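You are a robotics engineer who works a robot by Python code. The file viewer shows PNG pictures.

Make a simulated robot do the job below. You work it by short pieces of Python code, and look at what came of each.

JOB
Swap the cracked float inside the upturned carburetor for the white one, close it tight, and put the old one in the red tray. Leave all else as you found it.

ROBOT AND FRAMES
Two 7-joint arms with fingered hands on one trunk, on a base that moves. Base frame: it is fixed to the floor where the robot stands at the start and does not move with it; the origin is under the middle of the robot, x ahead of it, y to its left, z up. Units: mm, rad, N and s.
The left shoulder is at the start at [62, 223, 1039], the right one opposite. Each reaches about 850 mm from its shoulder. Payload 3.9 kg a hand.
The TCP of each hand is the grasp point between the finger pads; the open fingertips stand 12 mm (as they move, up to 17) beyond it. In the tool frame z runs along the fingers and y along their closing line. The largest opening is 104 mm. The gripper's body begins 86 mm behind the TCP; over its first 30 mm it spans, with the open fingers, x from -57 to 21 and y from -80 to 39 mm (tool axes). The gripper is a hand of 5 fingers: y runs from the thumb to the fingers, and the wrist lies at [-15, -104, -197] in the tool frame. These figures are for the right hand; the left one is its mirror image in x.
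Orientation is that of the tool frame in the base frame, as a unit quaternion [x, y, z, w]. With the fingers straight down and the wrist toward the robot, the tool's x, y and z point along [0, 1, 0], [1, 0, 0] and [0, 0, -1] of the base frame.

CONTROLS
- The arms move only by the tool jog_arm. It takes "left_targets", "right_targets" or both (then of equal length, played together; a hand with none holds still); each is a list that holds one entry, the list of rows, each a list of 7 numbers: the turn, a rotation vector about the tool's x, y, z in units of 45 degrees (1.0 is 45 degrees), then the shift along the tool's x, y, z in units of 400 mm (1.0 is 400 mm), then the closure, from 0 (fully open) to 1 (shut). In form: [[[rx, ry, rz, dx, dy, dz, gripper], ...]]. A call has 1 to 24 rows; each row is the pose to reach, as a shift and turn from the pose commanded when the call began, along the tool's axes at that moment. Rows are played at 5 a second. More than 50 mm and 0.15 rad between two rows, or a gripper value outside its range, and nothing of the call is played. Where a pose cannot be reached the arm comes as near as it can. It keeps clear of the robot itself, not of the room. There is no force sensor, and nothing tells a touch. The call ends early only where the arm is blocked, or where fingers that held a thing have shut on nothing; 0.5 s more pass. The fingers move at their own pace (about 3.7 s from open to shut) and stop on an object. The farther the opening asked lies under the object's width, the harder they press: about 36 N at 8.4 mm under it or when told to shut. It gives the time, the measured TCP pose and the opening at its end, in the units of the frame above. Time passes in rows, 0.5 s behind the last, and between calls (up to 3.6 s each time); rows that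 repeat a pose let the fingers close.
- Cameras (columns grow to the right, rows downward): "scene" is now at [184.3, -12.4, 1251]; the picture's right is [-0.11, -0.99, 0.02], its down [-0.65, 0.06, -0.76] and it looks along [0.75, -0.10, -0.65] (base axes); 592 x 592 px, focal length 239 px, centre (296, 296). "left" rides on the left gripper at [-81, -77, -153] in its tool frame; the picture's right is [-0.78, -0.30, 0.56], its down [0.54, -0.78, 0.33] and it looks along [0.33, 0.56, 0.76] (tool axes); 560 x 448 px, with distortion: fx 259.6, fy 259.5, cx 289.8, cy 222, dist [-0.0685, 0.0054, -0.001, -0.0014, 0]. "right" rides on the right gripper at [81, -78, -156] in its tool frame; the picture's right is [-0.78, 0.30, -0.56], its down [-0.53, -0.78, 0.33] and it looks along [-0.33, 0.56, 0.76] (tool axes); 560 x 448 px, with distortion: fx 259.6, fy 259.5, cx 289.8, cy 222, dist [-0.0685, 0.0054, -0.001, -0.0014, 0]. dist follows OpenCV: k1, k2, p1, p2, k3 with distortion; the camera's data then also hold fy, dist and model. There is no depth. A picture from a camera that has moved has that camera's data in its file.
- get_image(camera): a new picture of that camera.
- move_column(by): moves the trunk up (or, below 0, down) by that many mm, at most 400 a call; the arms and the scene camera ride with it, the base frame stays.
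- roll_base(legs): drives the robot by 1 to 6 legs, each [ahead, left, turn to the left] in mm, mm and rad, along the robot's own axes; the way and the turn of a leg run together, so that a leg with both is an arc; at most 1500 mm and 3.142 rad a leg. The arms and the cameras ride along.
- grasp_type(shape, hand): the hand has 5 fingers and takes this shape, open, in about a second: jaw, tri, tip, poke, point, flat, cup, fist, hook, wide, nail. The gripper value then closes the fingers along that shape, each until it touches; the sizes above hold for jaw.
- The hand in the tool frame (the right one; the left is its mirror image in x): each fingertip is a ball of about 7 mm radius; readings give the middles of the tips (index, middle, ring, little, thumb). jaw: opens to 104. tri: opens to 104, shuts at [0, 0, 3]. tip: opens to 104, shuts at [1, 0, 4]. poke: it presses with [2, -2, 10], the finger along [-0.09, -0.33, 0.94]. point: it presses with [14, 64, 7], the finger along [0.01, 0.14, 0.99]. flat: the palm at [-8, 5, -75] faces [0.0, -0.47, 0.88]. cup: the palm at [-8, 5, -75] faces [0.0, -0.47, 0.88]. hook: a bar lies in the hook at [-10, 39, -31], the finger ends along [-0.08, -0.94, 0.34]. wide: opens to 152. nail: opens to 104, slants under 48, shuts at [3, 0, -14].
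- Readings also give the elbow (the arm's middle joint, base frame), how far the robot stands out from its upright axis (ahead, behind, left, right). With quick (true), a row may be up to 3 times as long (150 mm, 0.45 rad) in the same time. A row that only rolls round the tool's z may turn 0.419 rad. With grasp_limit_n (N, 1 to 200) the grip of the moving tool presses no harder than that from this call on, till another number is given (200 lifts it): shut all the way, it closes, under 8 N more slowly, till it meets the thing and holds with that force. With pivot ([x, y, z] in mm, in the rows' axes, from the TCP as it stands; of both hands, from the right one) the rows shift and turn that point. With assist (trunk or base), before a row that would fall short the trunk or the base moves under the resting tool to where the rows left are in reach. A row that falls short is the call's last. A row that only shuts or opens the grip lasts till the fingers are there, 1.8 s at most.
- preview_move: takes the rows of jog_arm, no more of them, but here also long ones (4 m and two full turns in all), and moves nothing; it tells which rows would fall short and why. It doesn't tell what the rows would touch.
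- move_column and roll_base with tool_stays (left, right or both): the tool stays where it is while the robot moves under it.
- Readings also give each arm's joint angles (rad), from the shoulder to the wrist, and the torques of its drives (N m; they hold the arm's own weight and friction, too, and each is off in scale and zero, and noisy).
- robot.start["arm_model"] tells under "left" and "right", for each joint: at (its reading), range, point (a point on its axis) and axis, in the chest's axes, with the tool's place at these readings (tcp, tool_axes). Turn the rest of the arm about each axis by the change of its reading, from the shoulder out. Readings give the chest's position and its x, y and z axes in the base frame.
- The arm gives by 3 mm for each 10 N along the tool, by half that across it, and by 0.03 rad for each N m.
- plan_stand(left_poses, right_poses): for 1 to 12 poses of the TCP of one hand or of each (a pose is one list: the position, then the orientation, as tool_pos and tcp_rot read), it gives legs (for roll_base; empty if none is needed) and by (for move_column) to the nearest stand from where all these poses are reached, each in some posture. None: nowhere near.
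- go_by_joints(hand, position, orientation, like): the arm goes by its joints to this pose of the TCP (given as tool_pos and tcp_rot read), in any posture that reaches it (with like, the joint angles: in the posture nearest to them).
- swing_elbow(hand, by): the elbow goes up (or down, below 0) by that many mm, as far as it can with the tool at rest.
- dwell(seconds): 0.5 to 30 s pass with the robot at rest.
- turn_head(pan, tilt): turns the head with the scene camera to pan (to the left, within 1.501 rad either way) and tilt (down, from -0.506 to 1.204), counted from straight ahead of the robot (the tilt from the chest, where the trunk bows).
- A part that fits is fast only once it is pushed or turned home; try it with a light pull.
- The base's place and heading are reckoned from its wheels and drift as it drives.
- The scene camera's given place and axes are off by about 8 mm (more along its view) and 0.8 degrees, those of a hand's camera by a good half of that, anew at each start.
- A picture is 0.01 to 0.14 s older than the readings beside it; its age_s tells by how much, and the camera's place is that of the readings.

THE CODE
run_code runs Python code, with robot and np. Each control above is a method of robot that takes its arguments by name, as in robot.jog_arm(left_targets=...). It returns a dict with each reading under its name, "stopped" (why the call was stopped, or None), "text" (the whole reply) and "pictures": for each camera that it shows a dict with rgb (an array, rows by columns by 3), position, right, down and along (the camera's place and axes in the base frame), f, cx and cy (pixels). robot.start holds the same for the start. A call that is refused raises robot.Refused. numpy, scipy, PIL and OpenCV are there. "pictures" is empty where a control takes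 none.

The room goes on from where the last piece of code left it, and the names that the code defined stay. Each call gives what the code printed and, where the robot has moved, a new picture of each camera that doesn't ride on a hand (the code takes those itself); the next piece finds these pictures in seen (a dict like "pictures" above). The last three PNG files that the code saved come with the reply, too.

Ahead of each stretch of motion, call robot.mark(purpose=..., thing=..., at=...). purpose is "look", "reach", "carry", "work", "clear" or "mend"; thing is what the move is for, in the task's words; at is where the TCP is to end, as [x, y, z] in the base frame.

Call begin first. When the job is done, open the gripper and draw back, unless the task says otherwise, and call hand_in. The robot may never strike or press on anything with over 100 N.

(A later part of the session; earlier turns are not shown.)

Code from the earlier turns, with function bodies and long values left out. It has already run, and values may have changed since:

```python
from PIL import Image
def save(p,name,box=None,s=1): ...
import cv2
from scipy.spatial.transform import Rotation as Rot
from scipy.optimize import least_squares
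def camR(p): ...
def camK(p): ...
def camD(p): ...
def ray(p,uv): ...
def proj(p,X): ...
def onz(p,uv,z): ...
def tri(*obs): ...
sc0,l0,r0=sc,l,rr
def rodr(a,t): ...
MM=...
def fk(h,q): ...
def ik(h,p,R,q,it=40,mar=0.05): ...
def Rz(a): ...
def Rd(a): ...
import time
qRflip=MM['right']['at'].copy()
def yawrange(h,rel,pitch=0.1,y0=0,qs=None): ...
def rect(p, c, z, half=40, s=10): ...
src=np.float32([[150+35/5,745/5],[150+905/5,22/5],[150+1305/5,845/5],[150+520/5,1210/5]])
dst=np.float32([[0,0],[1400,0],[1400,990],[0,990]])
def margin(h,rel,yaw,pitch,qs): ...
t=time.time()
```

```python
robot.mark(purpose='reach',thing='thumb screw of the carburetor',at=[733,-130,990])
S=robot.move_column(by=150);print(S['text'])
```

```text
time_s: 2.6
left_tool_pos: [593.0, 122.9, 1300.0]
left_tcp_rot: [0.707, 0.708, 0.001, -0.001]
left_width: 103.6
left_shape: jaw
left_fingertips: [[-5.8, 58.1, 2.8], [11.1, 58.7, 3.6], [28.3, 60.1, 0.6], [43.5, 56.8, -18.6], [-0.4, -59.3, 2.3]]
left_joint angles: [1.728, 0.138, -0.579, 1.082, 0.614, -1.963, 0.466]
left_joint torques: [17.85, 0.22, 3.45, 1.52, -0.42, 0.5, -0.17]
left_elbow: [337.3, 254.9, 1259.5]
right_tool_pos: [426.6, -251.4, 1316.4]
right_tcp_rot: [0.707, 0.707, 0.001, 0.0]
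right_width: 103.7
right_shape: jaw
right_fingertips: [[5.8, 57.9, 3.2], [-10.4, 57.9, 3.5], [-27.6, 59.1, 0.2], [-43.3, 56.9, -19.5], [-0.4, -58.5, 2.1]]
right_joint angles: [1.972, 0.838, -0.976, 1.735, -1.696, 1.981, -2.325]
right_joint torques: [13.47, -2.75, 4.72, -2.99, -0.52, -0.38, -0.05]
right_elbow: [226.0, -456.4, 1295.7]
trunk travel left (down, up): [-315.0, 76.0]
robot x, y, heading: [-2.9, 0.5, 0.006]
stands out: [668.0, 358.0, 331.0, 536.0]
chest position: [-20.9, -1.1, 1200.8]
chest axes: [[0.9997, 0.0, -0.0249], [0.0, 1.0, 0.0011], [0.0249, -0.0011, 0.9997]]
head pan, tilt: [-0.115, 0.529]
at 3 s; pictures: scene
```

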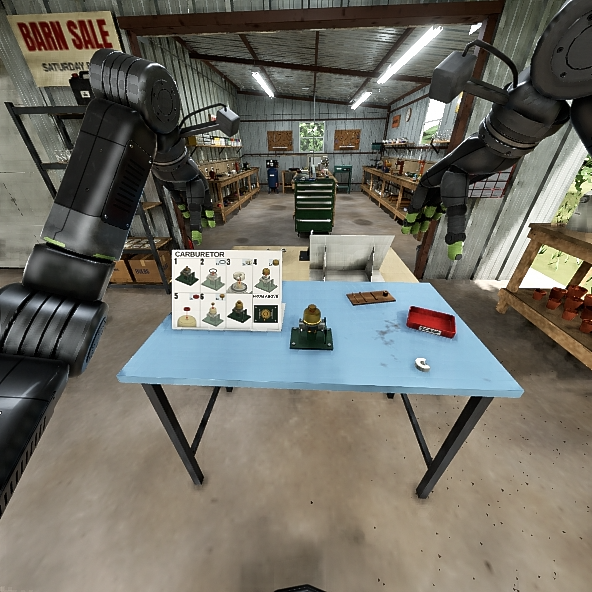

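```python
sc1=seen['scene'];l1=robot.get_image(camera='left')['pictures']['left'];r1=robot.get_image(camera='right')['pictures']['right'];S1=S
u,v,hd,pitch=265,60,-5,0.025
def rel(P):return Rz(-hd)@(np.array(P,float)-[u,v,1201])
qs=np.array(S['right_joint angles'])
m=[margin('right',rel((837,-445,880)),-40-hd,pitch,qs),margin('right',rel((745,-13,950)),-90-hd,pitch,qs),margin('right',rel((745,-13,1020)),-90-hd,pitch,qs),margin('right',rel((629,-356,865)),0-hd,pitch,qs),margin('right',rel((629,-356,930)),0-hd,pitch,qs)]
print(m,yawrange('left',rel((745,-13,990)),pitch,-40))
if min(m)>0.1:
    S=robot.roll_base(legs=[[288,48,-0.251]]);
    S=robot.turn_head(pan=-0.12,tilt=0.85);print(S['text'])
    l2=robot.get_image(camera='left')['pictures']['left'];r2=robot.get_image(camera='right')['pictures']['right'];S2=S
    save(l2,'l.png',s=2);save(r2,'r.png',s=2)
```

```text
[0.25, 0.25, 0.25, 0.25, 0.25] [-170, 110]
time_s: 6.7
left_tool_pos: [897.2, -13.6, 1299.8]
left_tcp_rot: [0.788, 0.616, 0.0, -0.001]
left_width: 103.6
left_shape: jaw
left_fingertips: [[-5.8, 58.1, 2.8], [11.1, 58.7, 3.6], [28.3, 60.1, 0.6], [43.5, 56.8, -18.6], [-0.4, -59.3, 2.3]]
left_joint angles: [1.731, 0.138, -0.581, 1.075, 0.616, -1.963, 0.463]
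left_joint torques: [17.57, -0.11, 3.3, 1.41, -0.49, 0.59, -0.16]
left_elbow: [683.2, 179.7, 1260.0]
right_tool_pos: [646.1, -337.8, 1316.1]
right_tcp_rot: [0.789, 0.615, 0.0, 0.0]
right_width: 103.7
right_shape: jaw
right_fingertips: [[5.8, 57.9, 3.2], [-10.4, 57.9, 3.5], [-27.6, 59.1, 0.2], [-43.3, 56.9, -19.5], [-0.4, -58.5, 2.1]]
right_joint angles: [1.974, 0.836, -0.976, 1.733, -1.696, 1.981, -2.325]
right_joint torques: [13.4, -2.04, 4.58, -2.72, -0.55, -0.46, -0.08]
right_elbow: [402.8, -483.7, 1294.2]
trunk travel left (down, up): [-315.0, 77.0]
robot x, y, heading: [292.6, 14.2, -0.25]
stands out: [668.0, 358.0, 331.0, 536.0]
chest position: [273.1, 14.3, 1200.5]
chest axes: [[0.9695, -0.2439, -0.0246], [0.244, 0.9698, 0.001], [0.0236, -0.007, 0.9997]]
head pan, tilt: [-0.12, 0.848]
at 7 s; pictures: scene, l.png, r.png
```

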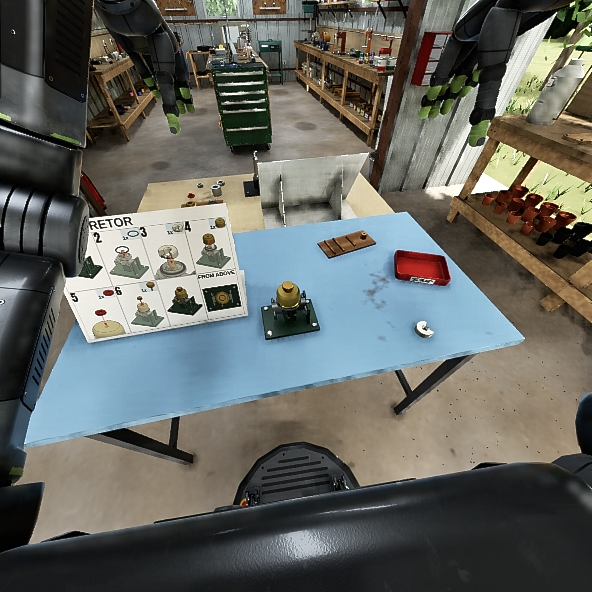

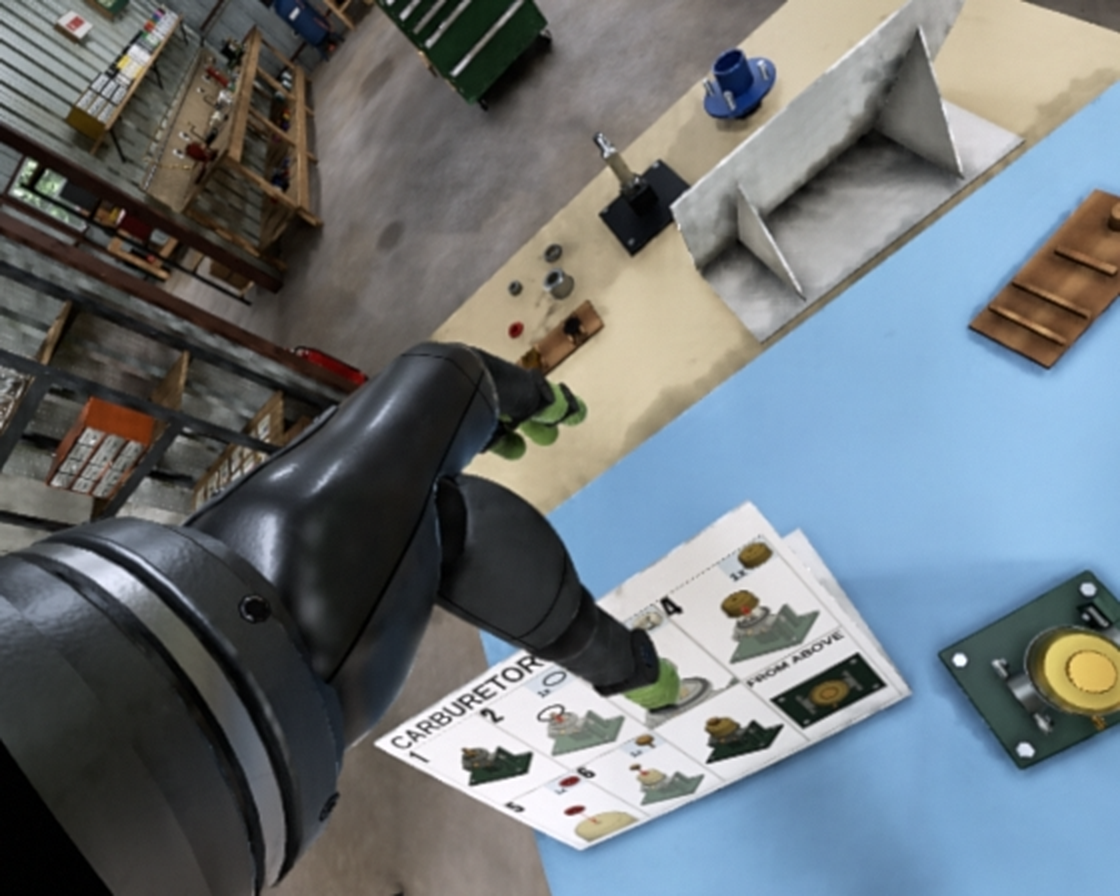

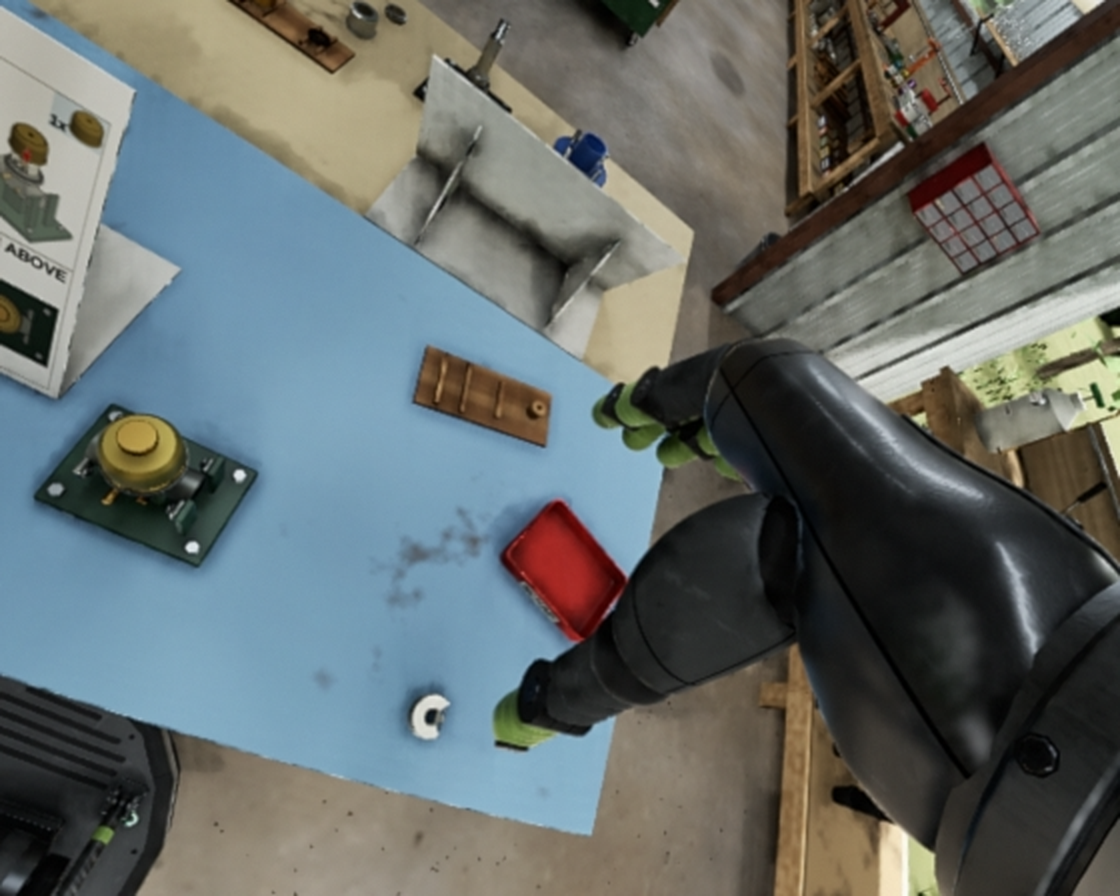

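```python
sc2=seen['scene']
print(tri((l2,(543.5,333.5)),(r2,(69,217.5)),(sc2,(288,285))), tri((l2,(543.5,333.5)),(r2,(69,217.5))))
print('FL',tri((l2,(512.5,375)),(r2,(28,245))))
CMD={}
def meas(h,S_=None):
    S_=S_ or S
    return np.array(S_[h+'_tool_pos'],float),Rot.from_quat(S_[h+'_tcp_rot']).as_matrix()
def yawof(R):return np.degrees(np.arctan2(R[1,1],R[0,1]))
for h in('left','right'):
    p,R=meas(h);CMD[h]=[p,R,0.]
def G(w):return float(np.clip(1-w/104,0,1))
def torows(h,poses):
    p0,Rr,g0=CMD[h];rows=[];prev=np.zeros(3)
    for p,R,g in poses:
        rv=Rot.from_matrix(Rr.T@R).as_rotvec();a=np.linalg.norm(rv)
        if a>1e-6:
            alt=rv/a*(a-2*np.pi)
            if np.linalg.norm(alt-prev)<np.linalg.norm(rv-prev):rv=alt
        prev=rv
        rows.append([*(rv/(np.pi/4)),*(Rr.T@(np.array(p)-p0)/400),float(g)])
    return [[[float(x) for x in r] for r in rows]]
def ease(n):
    if n<=3:return np.arange(1,n+1)/n
    w=np.ones(n);w[0]=w[-1]=0.5
    return np.cumsum(w)/w.sum()
def seg(a,b,step=42,rstep=0.14,n=None):
    p0,Ra,g0=a;p1,Rb,g1=b;p1=np.array(p1,float)
    rv=Rot.from_matrix(Ra.T@Rb).as_rotvec()
    if n is None:
        n=int(np.ceil(max(np.linalg.norm(p1-p0)/step,np.linalg.norm(rv)/rstep,1)))
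        if n>3:n+=1
    return [(p0+(p1-p0)*s,Ra@Rot.from_rotvec(rv*s).as_matrix(),g0+(g1-g0)*s) for s in ease(n)]
LOG=[]
def status(h):
    p,R=meas(h);print(h,'t',S['time_s'],'pos',p,'err',(p-CMD[h][0]).round(1),'yaw %.1f'%yawof(R),'rerr',np.degrees(Rot.from_matrix(R@CMD[h][1].T).as_rotvec()).round(2),'w',S[h+'_width'],'stopped',S['stopped'])
def play(left=None,right=None,quiet=False,**kw):
    global S
    d={h:list(x) for h,x in(('left',left),('right',right)) if x}
    n=max(len(x) for x in d.values())
    for h in d:d[h]+=[d[h][-1]]*(n-len(d[h]))
    for i in range(0,n,24):
        S=robot.jog_arm(**{h+'_targets':torows(h,d[h][i:i+24]) for h in d},**kw)
        for h in d:
            e=d[h][i:i+24][-1];CMD[h]=[np.array(e[0],float),e[1],e[2]]
        LOG.append(({h:list(CMD[h]) for h in CMD},{k:v for k,v in S.items() if k!='pictures'}))
        if S['stopped']:
            print('STOPPED',S['text']);break
    if not quiet:
        for h in d:status(h)
    return S
def preview(h,poses):
    r=robot.preview_move(**{h+'_targets':torows(h,poses)});print(r['text']);return r
PICS=[]
def snap(c):
    p=robot.get_image(camera=c)['pictures'][c];p=dict(p);p['cam']=c;p['S']={k:v for k,v in S.items() if k!='pictures'};p['cmd']={h:list(CMD[h]) for h in CMD};PICS.append(p);return p
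K=np.array([740,-133,995.])
path=seg(CMD['left'],(K+[0,0,75],Rd(-125),G(50)))
print(len(path))
_=preview('left',path+[(K,Rd(-125),.5),(K,Rd(-140),.5)]+[(K,Rd(a),.5) for a in(-90,-30,30,60,80,95)])
```

```text
(array([ 741.7, -135.9,  985.8]), [3.6, 7.0, 6.8]) (array([ 743.2, -133. ,  990.8]), [4.1, 4.1])
FL (array([710.2, -67. , 867. ]), [3.7, 3.7])
15
every row is in reach
left fingertips at the last pose, as now bent (base frame): [[741.0, -73.0, 993.0], [724.0, -73.0, 992.0], [707.0, -74.0, 996.0], [692.0, -78.0, 1015.0], [745.0, -190.0, 994.0]]
at 7 s; pictures: scene
```

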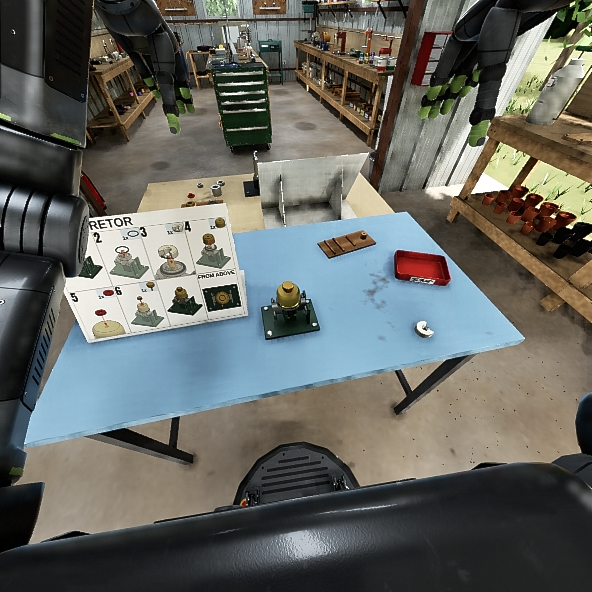

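```python
def camrel(p,h):
    tp,tR=meas(h,p['S']);return tR.T@(p['position']-tp),tR.T@camR(p)
l2=dict(l2,cam='left',S=S2);r2=dict(r2,cam='right',S=S2)
CR={'left':camrel(l2,'left'),'right':camrel(r2,'right')};print(CR)
def vcam(h,p,R):
    b=dict(l2);c=R@CR[h][1];b.update(position=np.array(p)+R@CR[h][0],right=c[:,0],down=c[:,1],along=c[:,2]);return b
RW=(np.array([615,-300,965.]),Rd(25),G(76))
print(proj(vcam('right',*RW[:2]),[K,K+[0,0,50],K-[0,0,60]]),vcam('right',*RW[:2])['position'])
pr=seg(CMD['right'],RW,n=15)
_=preview('right',pr)
```

```text
{'left': (array([ -80.97 ,  -76.713, -154.079]), array([[-0.775,  0.536,  0.334],
       [-0.297, -0.777,  0.555],
       [ 0.557,  0.331,  0.762]])), 'right': (array([  82.482,  -77.067, -155.6  ]), array([[-0.777, -0.534, -0.333],
       [ 0.295, -0.777,  0.557],
       [-0.556,  0.334,  0.761]]))}
[[283.911  41.463]
 [317.346  -8.993]
 [254.627  86.836]] [ 510.295 -257.815 1120.6  ]
every row is in reach
right fingertips at the last pose, as now bent (base frame): [[665.0, -268.0, 964.0], [673.0, -283.0, 963.0], [680.0, -298.0, 967.0], [685.0, -313.0, 986.0], [562.0, -323.0, 964.0]]
at 7 s; pictures: scene
```

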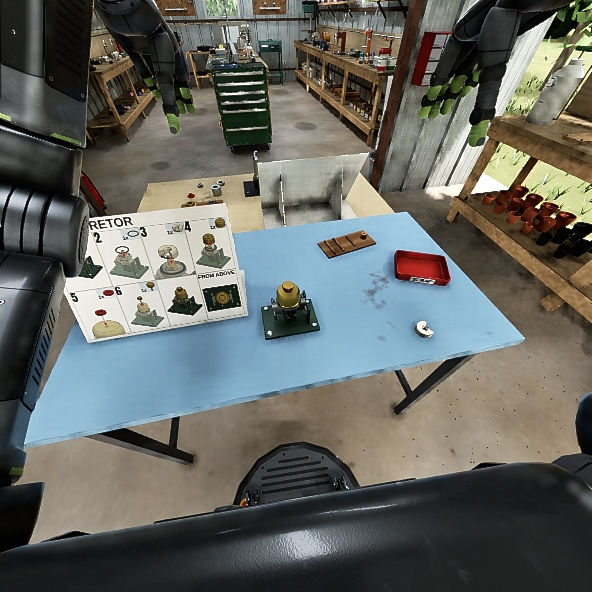

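```python
robot.mark(purpose='reach',thing='thumb screw of the carburetor',at=[742,-133,990])
robot.grasp_type(shape='tri',hand='left');S=robot.grasp_type(shape='tri',hand='right')
RW=(np.array([615,-300,995.]),Rd(25),G(76))
K=np.array([742,-133,991.])
play(left=seg(CMD['left'],(K+[0,0,60],Rd(-125),G(44)),n=15),right=seg(CMD['right'],RW,n=15))
print(S['text'])
l3=snap('left');r3=snap('right');save(l3,'l.png',s=2);save(r3,'r.png',s=2)
print(camrel(l3,'left'),camrel(r3,'right'))
```

```text
left t 12.7 pos [ 741.  -133.7 1051.1] err [-1.  -0.7  0.1] yaw -125.2 rerr [ 0.18 -0.18 -0.17] w 43.6 stopped None
right t 12.7 pos [ 615.6 -298.2  997.6] err [0.6 1.8 2.6] yaw 25.0 rerr [0.22 0.13 0.  ] w 76.9 stopped None
time_s: 12.7
left_tool_pos: [741.0, -133.7, 1051.1]
left_tcp_rot: [0.953, -0.302, 0.001, -0.002]
left_width: 43.6
left_shape: tri
left_fingertips: [[-7.9, 28.4, 4.0], [8.2, 29.0, 4.5], [24.3, -7.0, -55.5], [36.1, -7.6, -61.9], [0.1, -30.2, 2.6]]
left_joint angles: [1.326, 0.185, -0.934, 1.279, 1.651, -1.646, -0.89]
left_joint torques: [16.8, -0.58, 5.72, 1.06, 0.43, 0.31, -0.13]
left_elbow: [681.4, 187.5, 1124.0]
right_tool_pos: [615.6, -298.2, 997.6]
right_tcp_rot: [0.537, 0.843, 0.001, -0.002]
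right_width: 76.9
right_shape: tri
right_fingertips: [[9.7, 44.4, 4.0], [-9.1, 45.8, 4.3], [-25.0, -7.4, -54.7], [-35.6, -7.8, -62.1], [-0.3, -45.7, 3.1]]
right_joint angles: [1.272, 1.285, -1.227, 2.255, -1.805, 1.033, -2.829]
right_joint torques: [10.1, 3.31, 6.26, -0.78, -0.11, -0.55, -0.07]
right_elbow: [283.9, -532.8, 1173.3]
left joints allow a turn about the tool's z of: [1.047, -4.014]
right joints allow a turn about the tool's z of: [5.934, 0.0]
trunk travel left (down, up): [-315.0, 77.0]
robot x, y, heading: [292.6, 14.2, -0.25]
stands out: [578.0, 358.0, 344.0, 604.0]
chest position: [271.5, 15.2, 1200.1]
chest axes: [[0.9695, -0.2439, -0.0241], [0.244, 0.9698, 0.0015], [0.023, -0.0073, 0.9997]]
head pan, tilt: [-0.12, 0.848]
(array([ -81.329,  -77.373, -153.216]), array([[-0.777,  0.534,  0.334],
       [-0.295, -0.777,  0.556],
       [ 0.557,  0.334,  0.761]])) (array([  80.898,  -77.64 , -155.506]), array([[-0.775, -0.535, -0.336],
       [ 0.295, -0.776,  0.557],
       [-0.559,  0.332,  0.759]]))
at 13 s; pictures: scene, l.png, r.png
```

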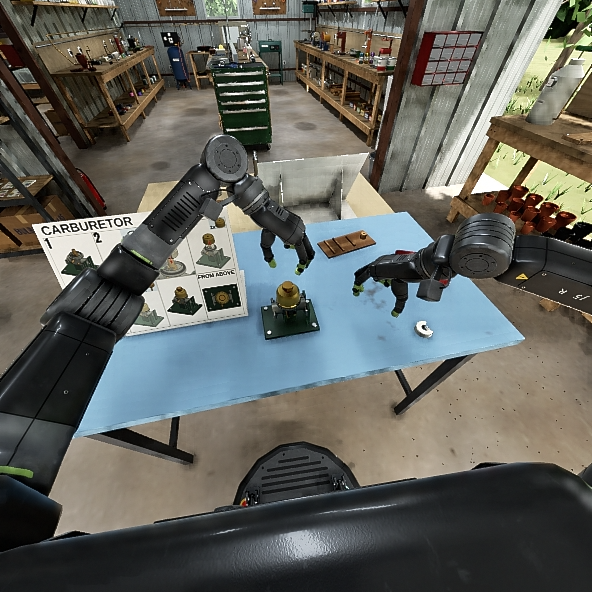

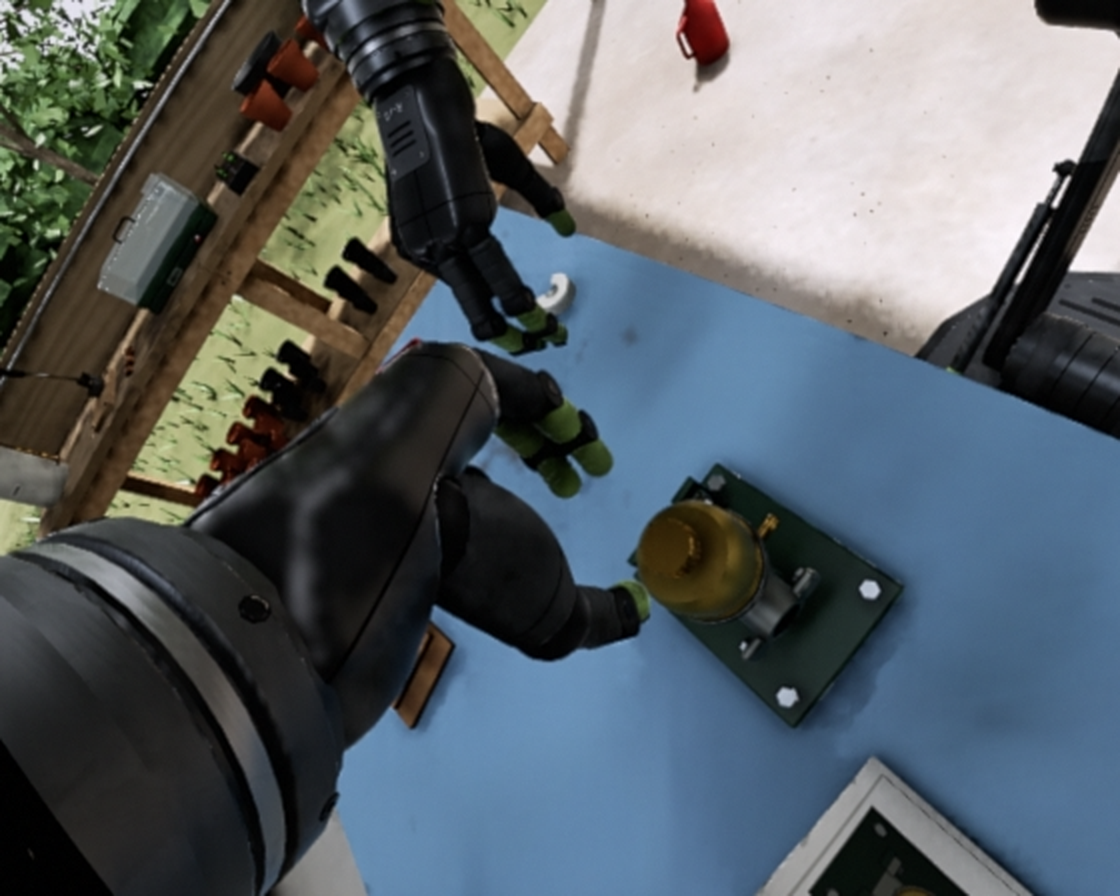

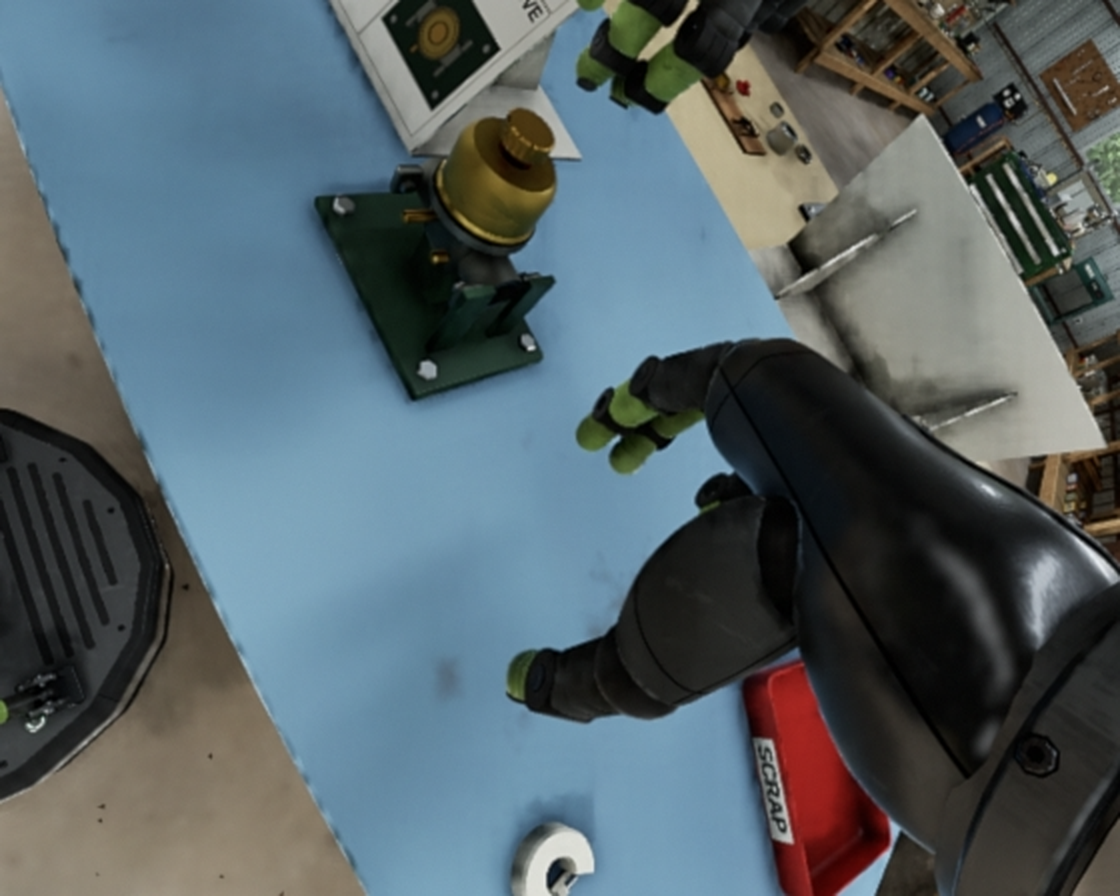

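```python
from PIL import ImageDraw
def crop(p,c,half=40,s=8,gamma=1.0,pts=None,curves=None,grid=True):
    x0=int(round(c[0]))-half;y0=int(round(c[1]))-half;n=2*half*s
    M=np.array([[1/s,0,x0+0.5/s-0.5],[0,1/s,y0+0.5/s-0.5]])
    im=cv2.warpAffine(p['rgb'],M,(n,n),flags=cv2.INTER_CUBIC|cv2.WARP_INVERSE_MAP)
    if gamma!=1:im=(255*(im/255.)**gamma).astype(np.uint8)
    im=Image.fromarray(im);d=ImageDraw.Draw(im)
    T=lambda uv:((uv[0]-x0+.5)*s,(uv[1]-y0+.5)*s)
    if grid:
        for x in range((x0//10+1)*10,x0+2*half,10):d.line([T((x,y0-.5)),T((x,y0+1))],fill='yellow');d.text(T((x+.3,y0+1)),str(x),fill='yellow')
        for y in range((y0//10+1)*10,y0+2*half,10):d.line([T((x0-.5,y)),T((x0+1,y))],fill='yellow');d.text(T((x0+1,y)),str(y),fill='yellow')
    if pts is not None:
        for uv in pts:
            x,y=T(uv);d.line([x-4,y,x+4,y],fill='red');d.line([x,y-4,x,y+4],fill='red')
    for k,cv in enumerate(curves or []):
        for uv in cv:
            x,y=T(uv);d.ellipse([x-.8,y-.8,x+.8,y+.8],fill=['cyan','magenta','red','white','lime','orange'][k%6])
    return np.array(im)
def tips(h,S_=None):
    S_=S_ or S;p,R=meas(h,S_);return p+np.array(S_[h+'_fingertips'])@R.T
save(np.hstack([crop(l3,(348,280),40,8,.6),crop(r3,(250,88),40,8,.7)]),'a.png')
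save(np.hstack([crop(l3,(298,262),50,7,.6,proj(l3,tips('left'))),crop(r3,(298,216),25,14,.7,proj(r3,tips('right')))]),'l.png')
save(np.hstack([crop(l2,(530,333),30,10,.8),crop(r2,(70,222),30,10,.8)]),'r.png')
```

```text
at 13 s; pictures: a.png, l.png, r.png
```

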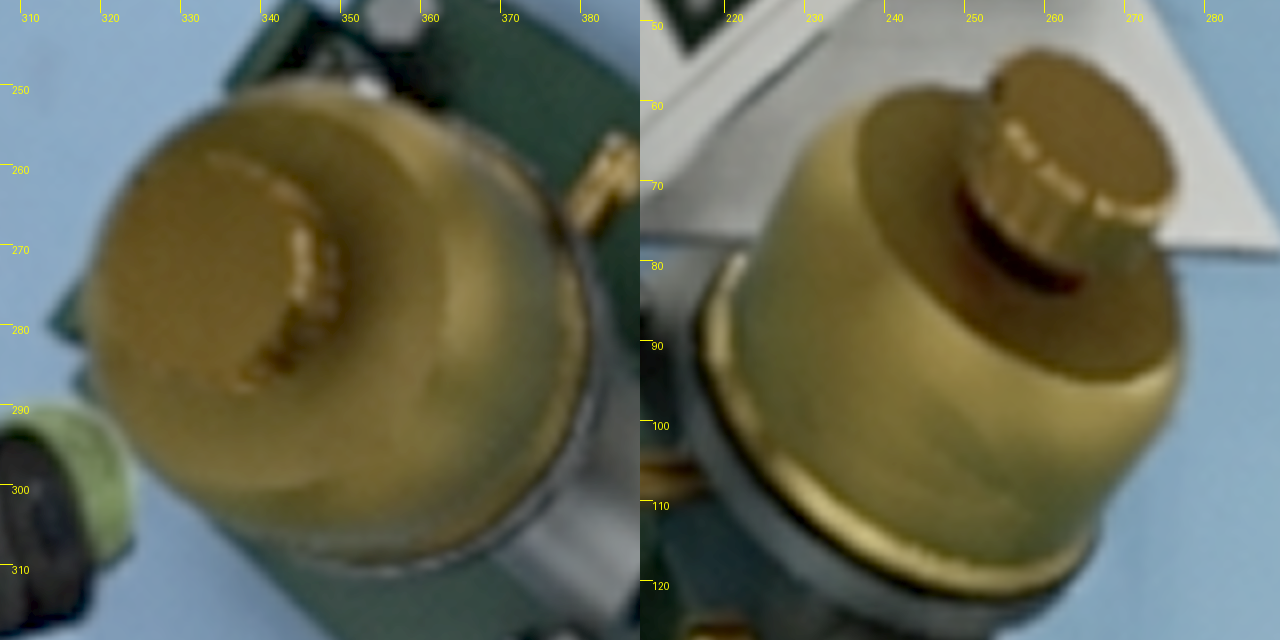

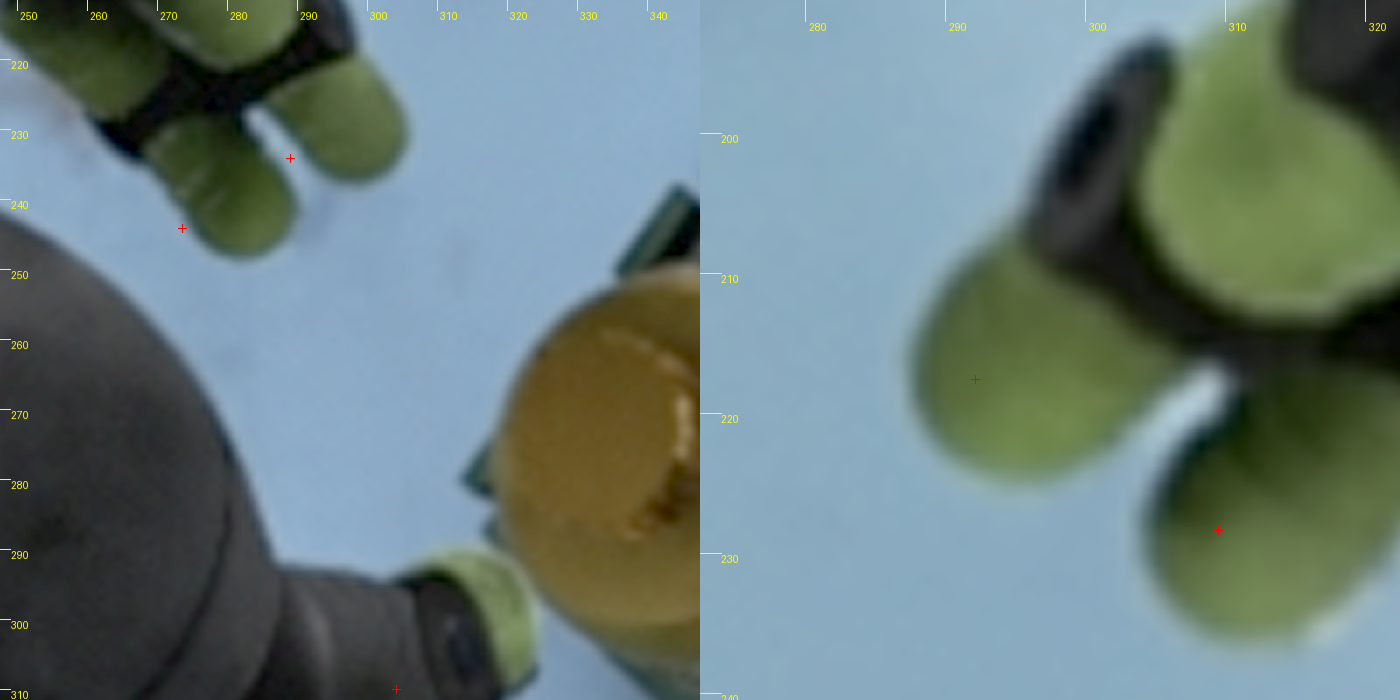

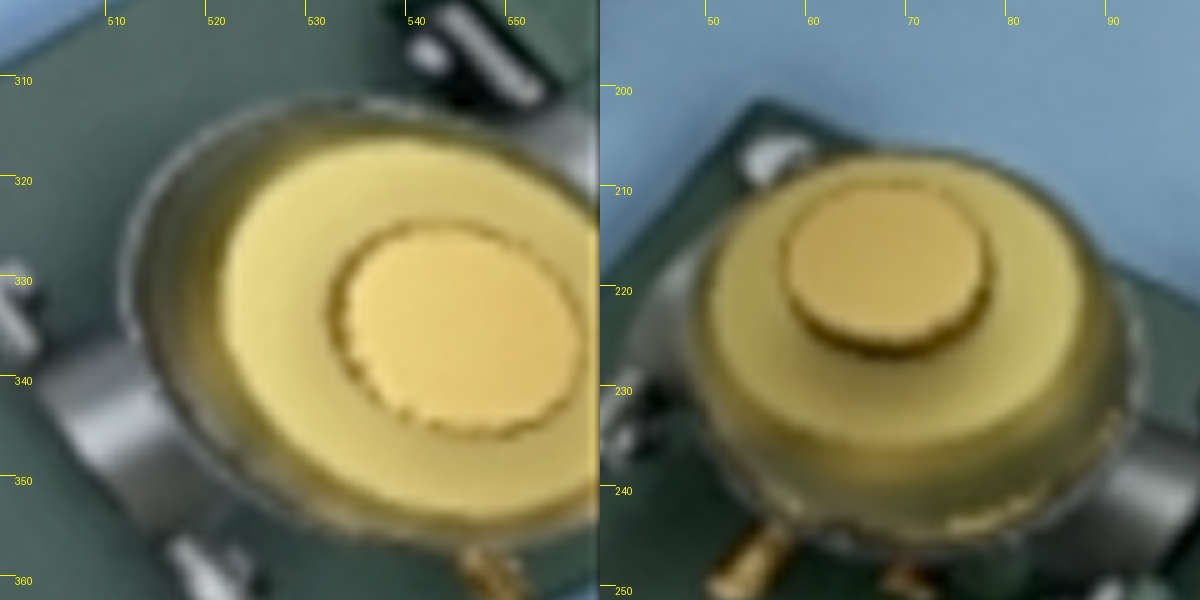

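```python
S0={k:v for k,v in robot.start.items() if k!='pictures'}
l0=dict(l0,cam='left',S=S0,old=1);r0=dict(r0,cam='right',S=S0,old=1);l1=dict(l1,cam='left',S=S1,old=1);r1=dict(r1,cam='right',S=S1,old=1)
def blob(p,uv,r=8):
    uv=np.array(uv,float)
    for it in range(3):
        x0,y0=int(round(uv[0]))-r,int(round(uv[1]))-r
        if x0<0 or y0<0 or x0+2*r>=p['rgb'].shape[1] or y0+2*r>=p['rgb'].shape[0]:return None
        a=p['rgb'][y0:y0+2*r+1,x0:x0+2*r+1,0].astype(np.float32)
        a=cv2.resize(a,None,fx=6,fy=6,interpolation=cv2.INTER_CUBIC)
        c=((uv-[x0,y0]+.5)*6).astype(int)
        hi=np.median(a[c[1]-9:c[1]+9,c[0]-9:c[0]+9]);lo=np.percentile(a,25)
        n,lab=cv2.connectedComponents((a>(hi+lo)/2).astype(np.uint8))
        k=lab[c[1],c[0]]
        if k==0:return None
        yy,xx=np.nonzero(lab==k);uv=np.array([(xx.mean()+.5)/6-.5+x0,(yy.mean()+.5)/6-.5+y0])
    return uv
save(np.hstack([l1['rgb'],r1['rgb']]),'l.png',s=1.5)
OBS=[]
init=[(l0,'FL',(458.4,184)),(l0,'FR',(540,149.3)),(l0,'BL',(437,148.7)),(r0,'FL',(174,129.8)),(r0,'FR',(221.2,172.2)),(r0,'BR',(242.6,151.8)),
(l2,'FL',(512,374.5)),(l2,'BL',(479.5,329.7)),(l2,'BR',(543,294.3)),(r2,'FL',(27.6,244.4)),(r2,'FR',(95.6,273.4)),(r2,'BR',(119,237.3)),
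(l3,'FL',(435,294.5)),(l3,'BL',(393,348)),(l3,'FR',(357,240.5)),(r3,'FL',(171.3,102)),(r3,'FR',(213.5,184.5)),(r3,'BR',(263.6,171))]
ims=[]
for p,n,uv in init:
    b=blob(p,uv);print(n,uv,b);OBS.append((p,n,b if b is not None else np.array(uv),0.5));ims.append(crop(p,OBS[-1][2],10,10,1,[OBS[-1][2]],grid=False))
save(np.vstack([np.hstack(ims[i:i+6]) for i in(0,6,12)]),'a.png')
save(np.hstack([crop(l0,(487,93),20,10,.8),crop(r0,(233,101),20,10,.8),crop(l3,(275,160),20,10,.8)]),'r.png')
```

```text
FL (458.4, 184) [458.31  184.231]
FR (540, 149.3) [539.944 149.202]
BL (437, 148.7) [436.937 148.513]
FL (174, 129.8) [173.974 129.8  ]
FR (221.2, 172.2) [221.275 171.975]
BR (242.6, 151.8) [251.535 148.949]
FL (512, 374.5) [512.293 374.527]
BL (479.5, 329.7) [479.467 329.538]
BR (543, 294.3) [543.635 294.099]
FL (27.6, 244.4) [ 27.339 244.182]
FR (95.6, 273.4) [ 95.777 273.209]
BR (119, 237.3) [119.335 237.2  ]
FL (435, 294.5) [434.435 294.317]
BL (393, 348) [393.058 348.044]
FR (357, 240.5) [357.54  240.646]
FL (171.3, 102) [170.763  95.605]
FR (213.5, 184.5) [213.613 184.513]
BR (263.6, 171) [263.868 170.907]
at 13 s; pictures: l.png, a.png, r.png
```

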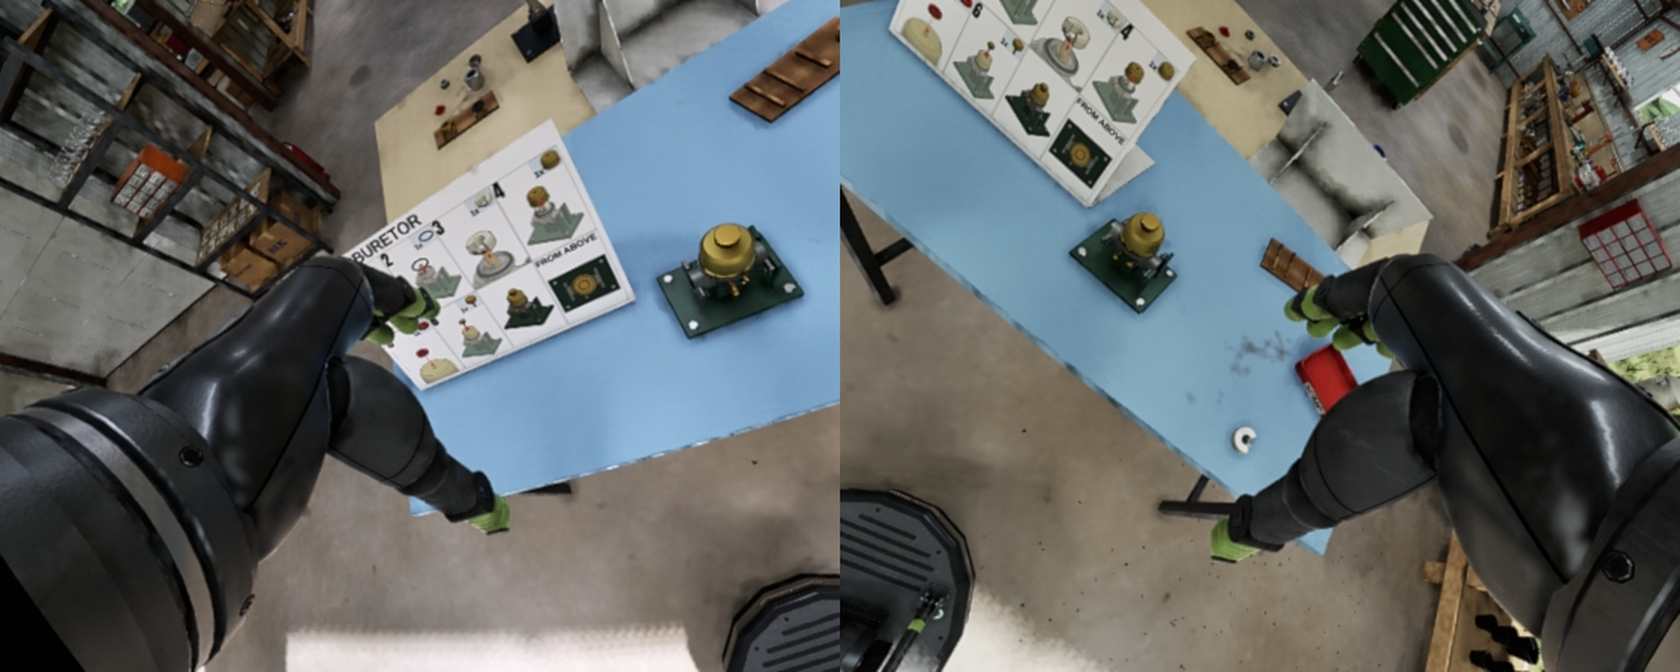

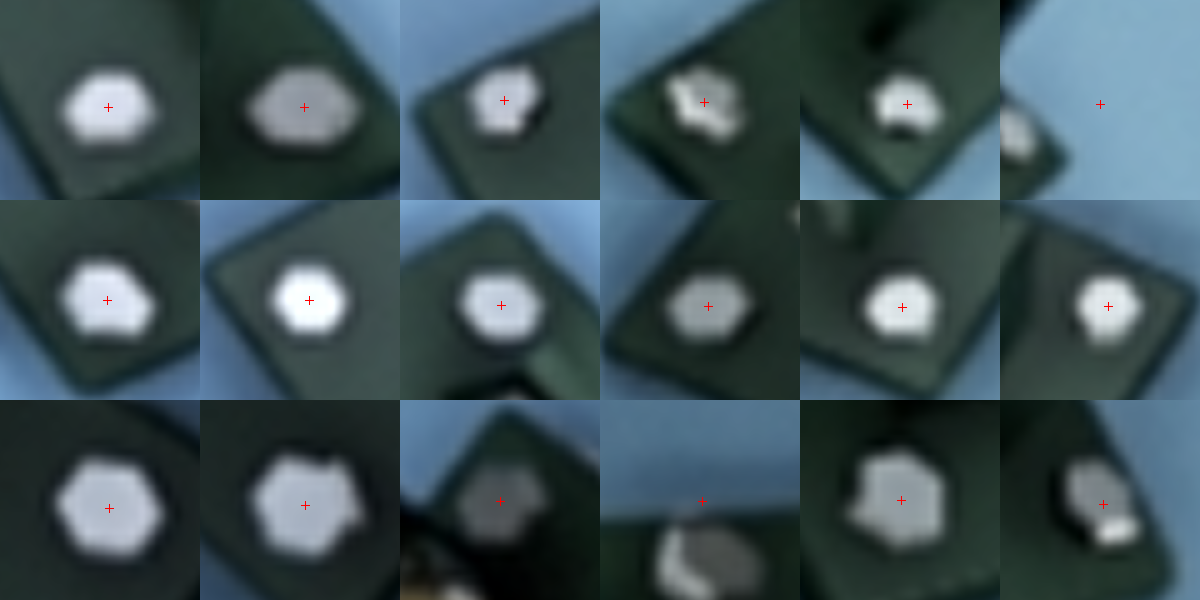

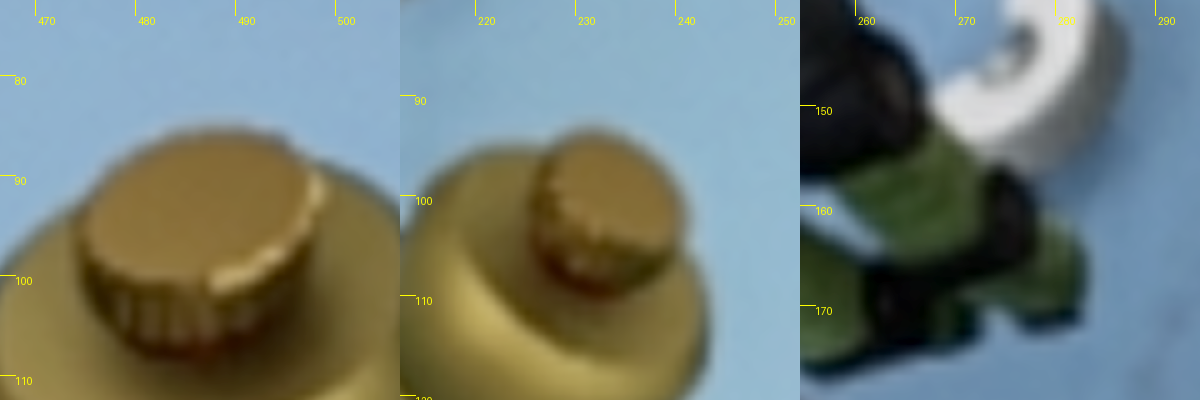

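```python
OBS[5]=(r0,'BR',np.array([242.9,151.8]),.7);OBS[15]=(r3,'FL',np.array([173.0,101.5]),.6);OBS[17]=(r3,'BR',np.array([263.6,170.0]),.6);OBS[3]=(r0,'FL',np.array([174.5,129.4]),.7)
for p,n,uv in[(l1,'FL',(461.3,216)),(l1,'BL',(444.6,185.5)),(l1,'FR',(526,191.7))]:
    b=blob(p,uv,6);print(n,b);OBS.append((p,n,b,.6))
for p,uv in[(l0,(487.1,93.0)),(r0,(233.7,99.3)),(l2,(545.7,335.4)),(r2,(68.2,217.8)),(l3,(333.0,272.5)),(r3,(264.9,63.9))]:OBS.append((p,'K0',np.array(uv),.5))
TIP=[(l3,0,(298.2,230.0)),(l3,1,(282.0,240.4)),(r3,0,(295.6,217.0)),(r3,1,(312.6,228.0))]
def corr(p,m,e=np.zeros(6),old=None):
    R=Rot.from_matrix(camR(p)).as_matrix();pos=p['position']+R@(m[:3]+e[:3]);R=R@Rot.from_rotvec(m[3:]+e[3:]).as_matrix()
    if p.get('old') and old is not None:
        Z=Rz(np.degrees(old[2]));c=np.array([740,-130,0]);pos=Z@(pos-c)+c+[old[0],old[1],0];R=Z@R
    return dict(p,position=pos,right=R[:,0],down=R[:,1],along=R[:,2])
def BA(verbose=True):
    global MOUNT,PT,EPS,OLD
    ps=[];[ps.append(o[0]) for o in OBS if not any(o[0] is q for q in ps)]
    idx={id(p):i for i,p in enumerate(ps)};names=sorted({o[1] for o in OBS})
    X0=[tri(*[(o[0],o[2]) for o in OBS if o[1]==n])[0] for n in names]
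    x0=np.r_[np.zeros(12+3+3),np.zeros(6*len(ps)),np.ravel(X0)]
    def un(x):return {'left':x[:6],'right':x[6:12]},x[12:15],x[15:18],x[18:18+6*len(ps)].reshape(-1,6),dict(zip(names,x[18+6*len(ps):].reshape(-1,3)))
    def f(x):
        M,old,to,E,P=un(x);cs=[corr(p,M[p['cam']],E[i],old) for i,p in enumerate(ps)]
        r=[(proj(cs[idx[id(p)]],P[n])[0]-uv)/s for p,n,uv,s in OBS]
        for p,k,uv in TIP:
            h=p['cam'];tp,tR=meas(h,p['S']);X=tp+tR@(np.array(p['S'][h+'_fingertips'][k])+to*[1 if h=='right' else -1,1,1])
            r.append((proj(corr(p,M[h]),X)[0]-uv)/1.0)
        for h in M:r+= [M[h][:3]/4,M[h][3:]/0.008]
        r+=[old/[15,15,.02],to/[.5,1,1.5],(E/([.4]*3+[.0015]*3)).ravel()]
        z=np.array([P[n][2] for n in('FL','FR','BL','BR')]);r.append((z-z.mean())/.2)
        r.append((P['FL']+P['BR']-P['FR']-P['BL'])/.3)
        return np.concatenate(r)
    sc_=np.r_[[1,1,1,.003,.003,.003]*2,1,1,.003,1,1,1,[1,1,1,.003,.003,.003]*len(ps),np.ones(3*len(names))]
    s=least_squares(f,x0,x_scale=sc_);MOUNT,OLD,to,E,PT=un(s.x);EPS={id(p):E[i] for i,p in enumerate(ps)}
    sd=un(np.sqrt(np.diag(np.linalg.inv(s.jac.T@s.jac))))
    if verbose:
        print('cost',s.cost,len(s.fun)-len(x0),'\n',MOUNT,OLD,to)
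        for n in names:print(n,PT[n].round(1),sd[4][n].round(1))
        print('res',s.fun[:2*len(OBS)+2*len(TIP)].round(1))
def C(p):return corr(p,MOUNT[p['cam']],EPS.get(id(p),np.zeros(6)),OLD)
BA()
print((PT['FL']+PT['BR'])/2,np.linalg.norm(PT['FL']-PT['FR']),np.linalg.norm(PT['FL']-PT['BL']))
```

```text
FL [461.7   216.188]
BL [444.782 185.248]
FR [525.779 191.239]
cost 14.185430640619256 54 
 {'left': array([-6.916,  3.127, -8.923, -0.   ,  0.002, -0.003]), 'right': array([-1.906, -0.073,  7.269, -0.005, -0.003, -0.004])} [ 3.527 -2.712  0.001] [-0.01  -0.373  0.429]
BL [787.5 -80.6 865.2] [0.8 0.8 2.1]
BR [ 766.6 -200.5  865.2] [0.9 0.8 2.1]
FL [707.2 -66.7 865.2] [0.7 0.7 2.1]
FR [ 686.2 -186.6  865.2] [0.8 0.8 2.1]
K0 [ 736.8 -133.2  992.9] [0.7 0.7 1.9]
res [ 0.4  0.1  0.6 -0.3  0.3 -0.3 -0.5 -0.4 -0.5  0.2 -0.6 -0.1 -0.4 -0.7
  0.1  0.2 -0.1  0.2  0.5  0.1  0.3  0.2  0.1  0.1  0.7 -0.1 -0.3  0.5
 -0.7 -0.2 -1.   0.5  0.1 -1.2 -0.6  0.5  0.1 -0.3 -0.  -0.2 -0.4 -0.3
 -0.8  0.5  0.7  0.3  0.4  0.5 -0.2 -0.1  0.2 -0.1  0.9  0.2 -0.8  0.4
  0.4 -0.5 -0.6 -0.2  0.2  0. ]
[ 736.903 -133.615  865.209] 121.67440070627711 81.49321854598278
at 13 s; pictures: none, as the robot has not moved
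```

```python
import inspect
MPR=np.array([4,4,8.])
def BA(verbose=True):
    global MOUNT,PT,EPS,OLD
    ps=[];[ps.append(o[0]) for o in OBS if not any(o[0] is q for q in ps)]
    idx={id(p):i for i,p in enumerate(ps)};names=sorted({o[1] for o in OBS})
    X0=[tri(*[(o[0],o[2]) for o in OBS if o[1]==n])[0] for n in names]
    x0=np.r_[np.zeros(12+3+3),np.zeros(6*len(ps)),np.ravel(X0)]
    def un(x):return {'left':x[:6],'right':x[6:12]},x[12:15],x[15:18],x[18:18+6*len(ps)].reshape(-1,6),dict(zip(names,x[18+6*len(ps):].reshape(-1,3)))
    def f(x):
        M,old,to,E,P=un(x);cs=[corr(p,M[p['cam']],E[i],old) for i,p in enumerate(ps)]
        r=[(proj(cs[idx[id(p)]],P[n])[0]-uv)/s for p,n,uv,s in OBS]
        for p,k,uv in TIP:
            h=p['cam'];tp,tR=meas(h,p['S']);X=tp+tR@(np.array(p['S'][h+'_fingertips'][k])+to*[1 if h=='right' else -1,1,1])
            r.append((proj(corr(p,M[h]),X)[0]-uv)/1.0)
        for h in M:r+= [M[h][:3]/MPR,M[h][3:]/0.008]
        r+=[old/[15,15,.02],to/[.5,1,1.5],(E/([.4]*3+[.0015]*3)).ravel()]
        z=np.array([P[n][2] for n in('FL','FR','BL','BR')]);r.append((z-z.mean())/.2)
        r.append((P['FL']+P['BR']-P['FR']-P['BL'])/.3)
        return np.concatenate(r)
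    sc_=np.r_[[1,1,1,.003,.003,.003]*2,1,1,.003,1,1,1,[1,1,1,.003,.003,.003]*len(ps),np.ones(3*len(names))]
    s=least_squares(f,x0,x_scale=sc_);MOUNT,OLD,to,E,PT=un(s.x);EPS={id(p):E[i] for i,p in enumerate(ps)}
    sd=un(np.sqrt(np.diag(np.linalg.inv(s.jac.T@s.jac))))
    if verbose:
        print('cost',s.cost,len(s.fun)-len(x0),'\n',MOUNT,OLD,to)
        for n in names:print(n,PT[n].round(1),sd[4][n].round(1))
        print('maxres',np.abs(s.fun[:2*len(OBS)+2*len(TIP)]).max())
BA()
def circ(c,r,n=70,ax=None):
    t=np.linspace(0,2*np.pi,n,endpoint=False);X=np.stack([r*np.cos(t),r*np.sin(t),0*t],1)
    if ax is not None:X=X@Rot.align_vectors([ax],[[0,0,1]])[0].as_matrix().T
    return np.array(c,float)+X
K=PT['K0'].copy()
mod=[(0,13),(-11,13),(-15,9),(-15,24),(-48,30)]
save(np.hstack([crop(p,c,42,9,.7,curves=[proj(C(p),circ(K+[0,0,dz],r)) for dz,r in mod]) for p,c in((r3,(250,88)),(l0,(487,115)))]),'a.png')
```

```text
cost 10.685019977037328 54 
 {'left': array([-6.611,  2.914, -9.91 , -0.001, -0.   , -0.003]), 'right': array([-1.429,  0.115,  8.384, -0.004, -0.005, -0.004])} [ 3.377 -2.852  0.002] [-0.028 -0.335  0.306]
BL [787.7 -80.5 865.1] [0.8 0.8 2.2]
BR [ 766.9 -200.4  865.1] [0.9 0.8 2.2]
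FL [707.3 -66.7 865.1] [0.7 0.7 2.2]
FR [ 686.4 -186.6  865.1] [0.8 0.8 2.2]
K0 [ 736.9 -133.4  992.7] [0.7 0.7 2.1]
maxres 1.0767908054514428
at 13 s; pictures: a.png
```

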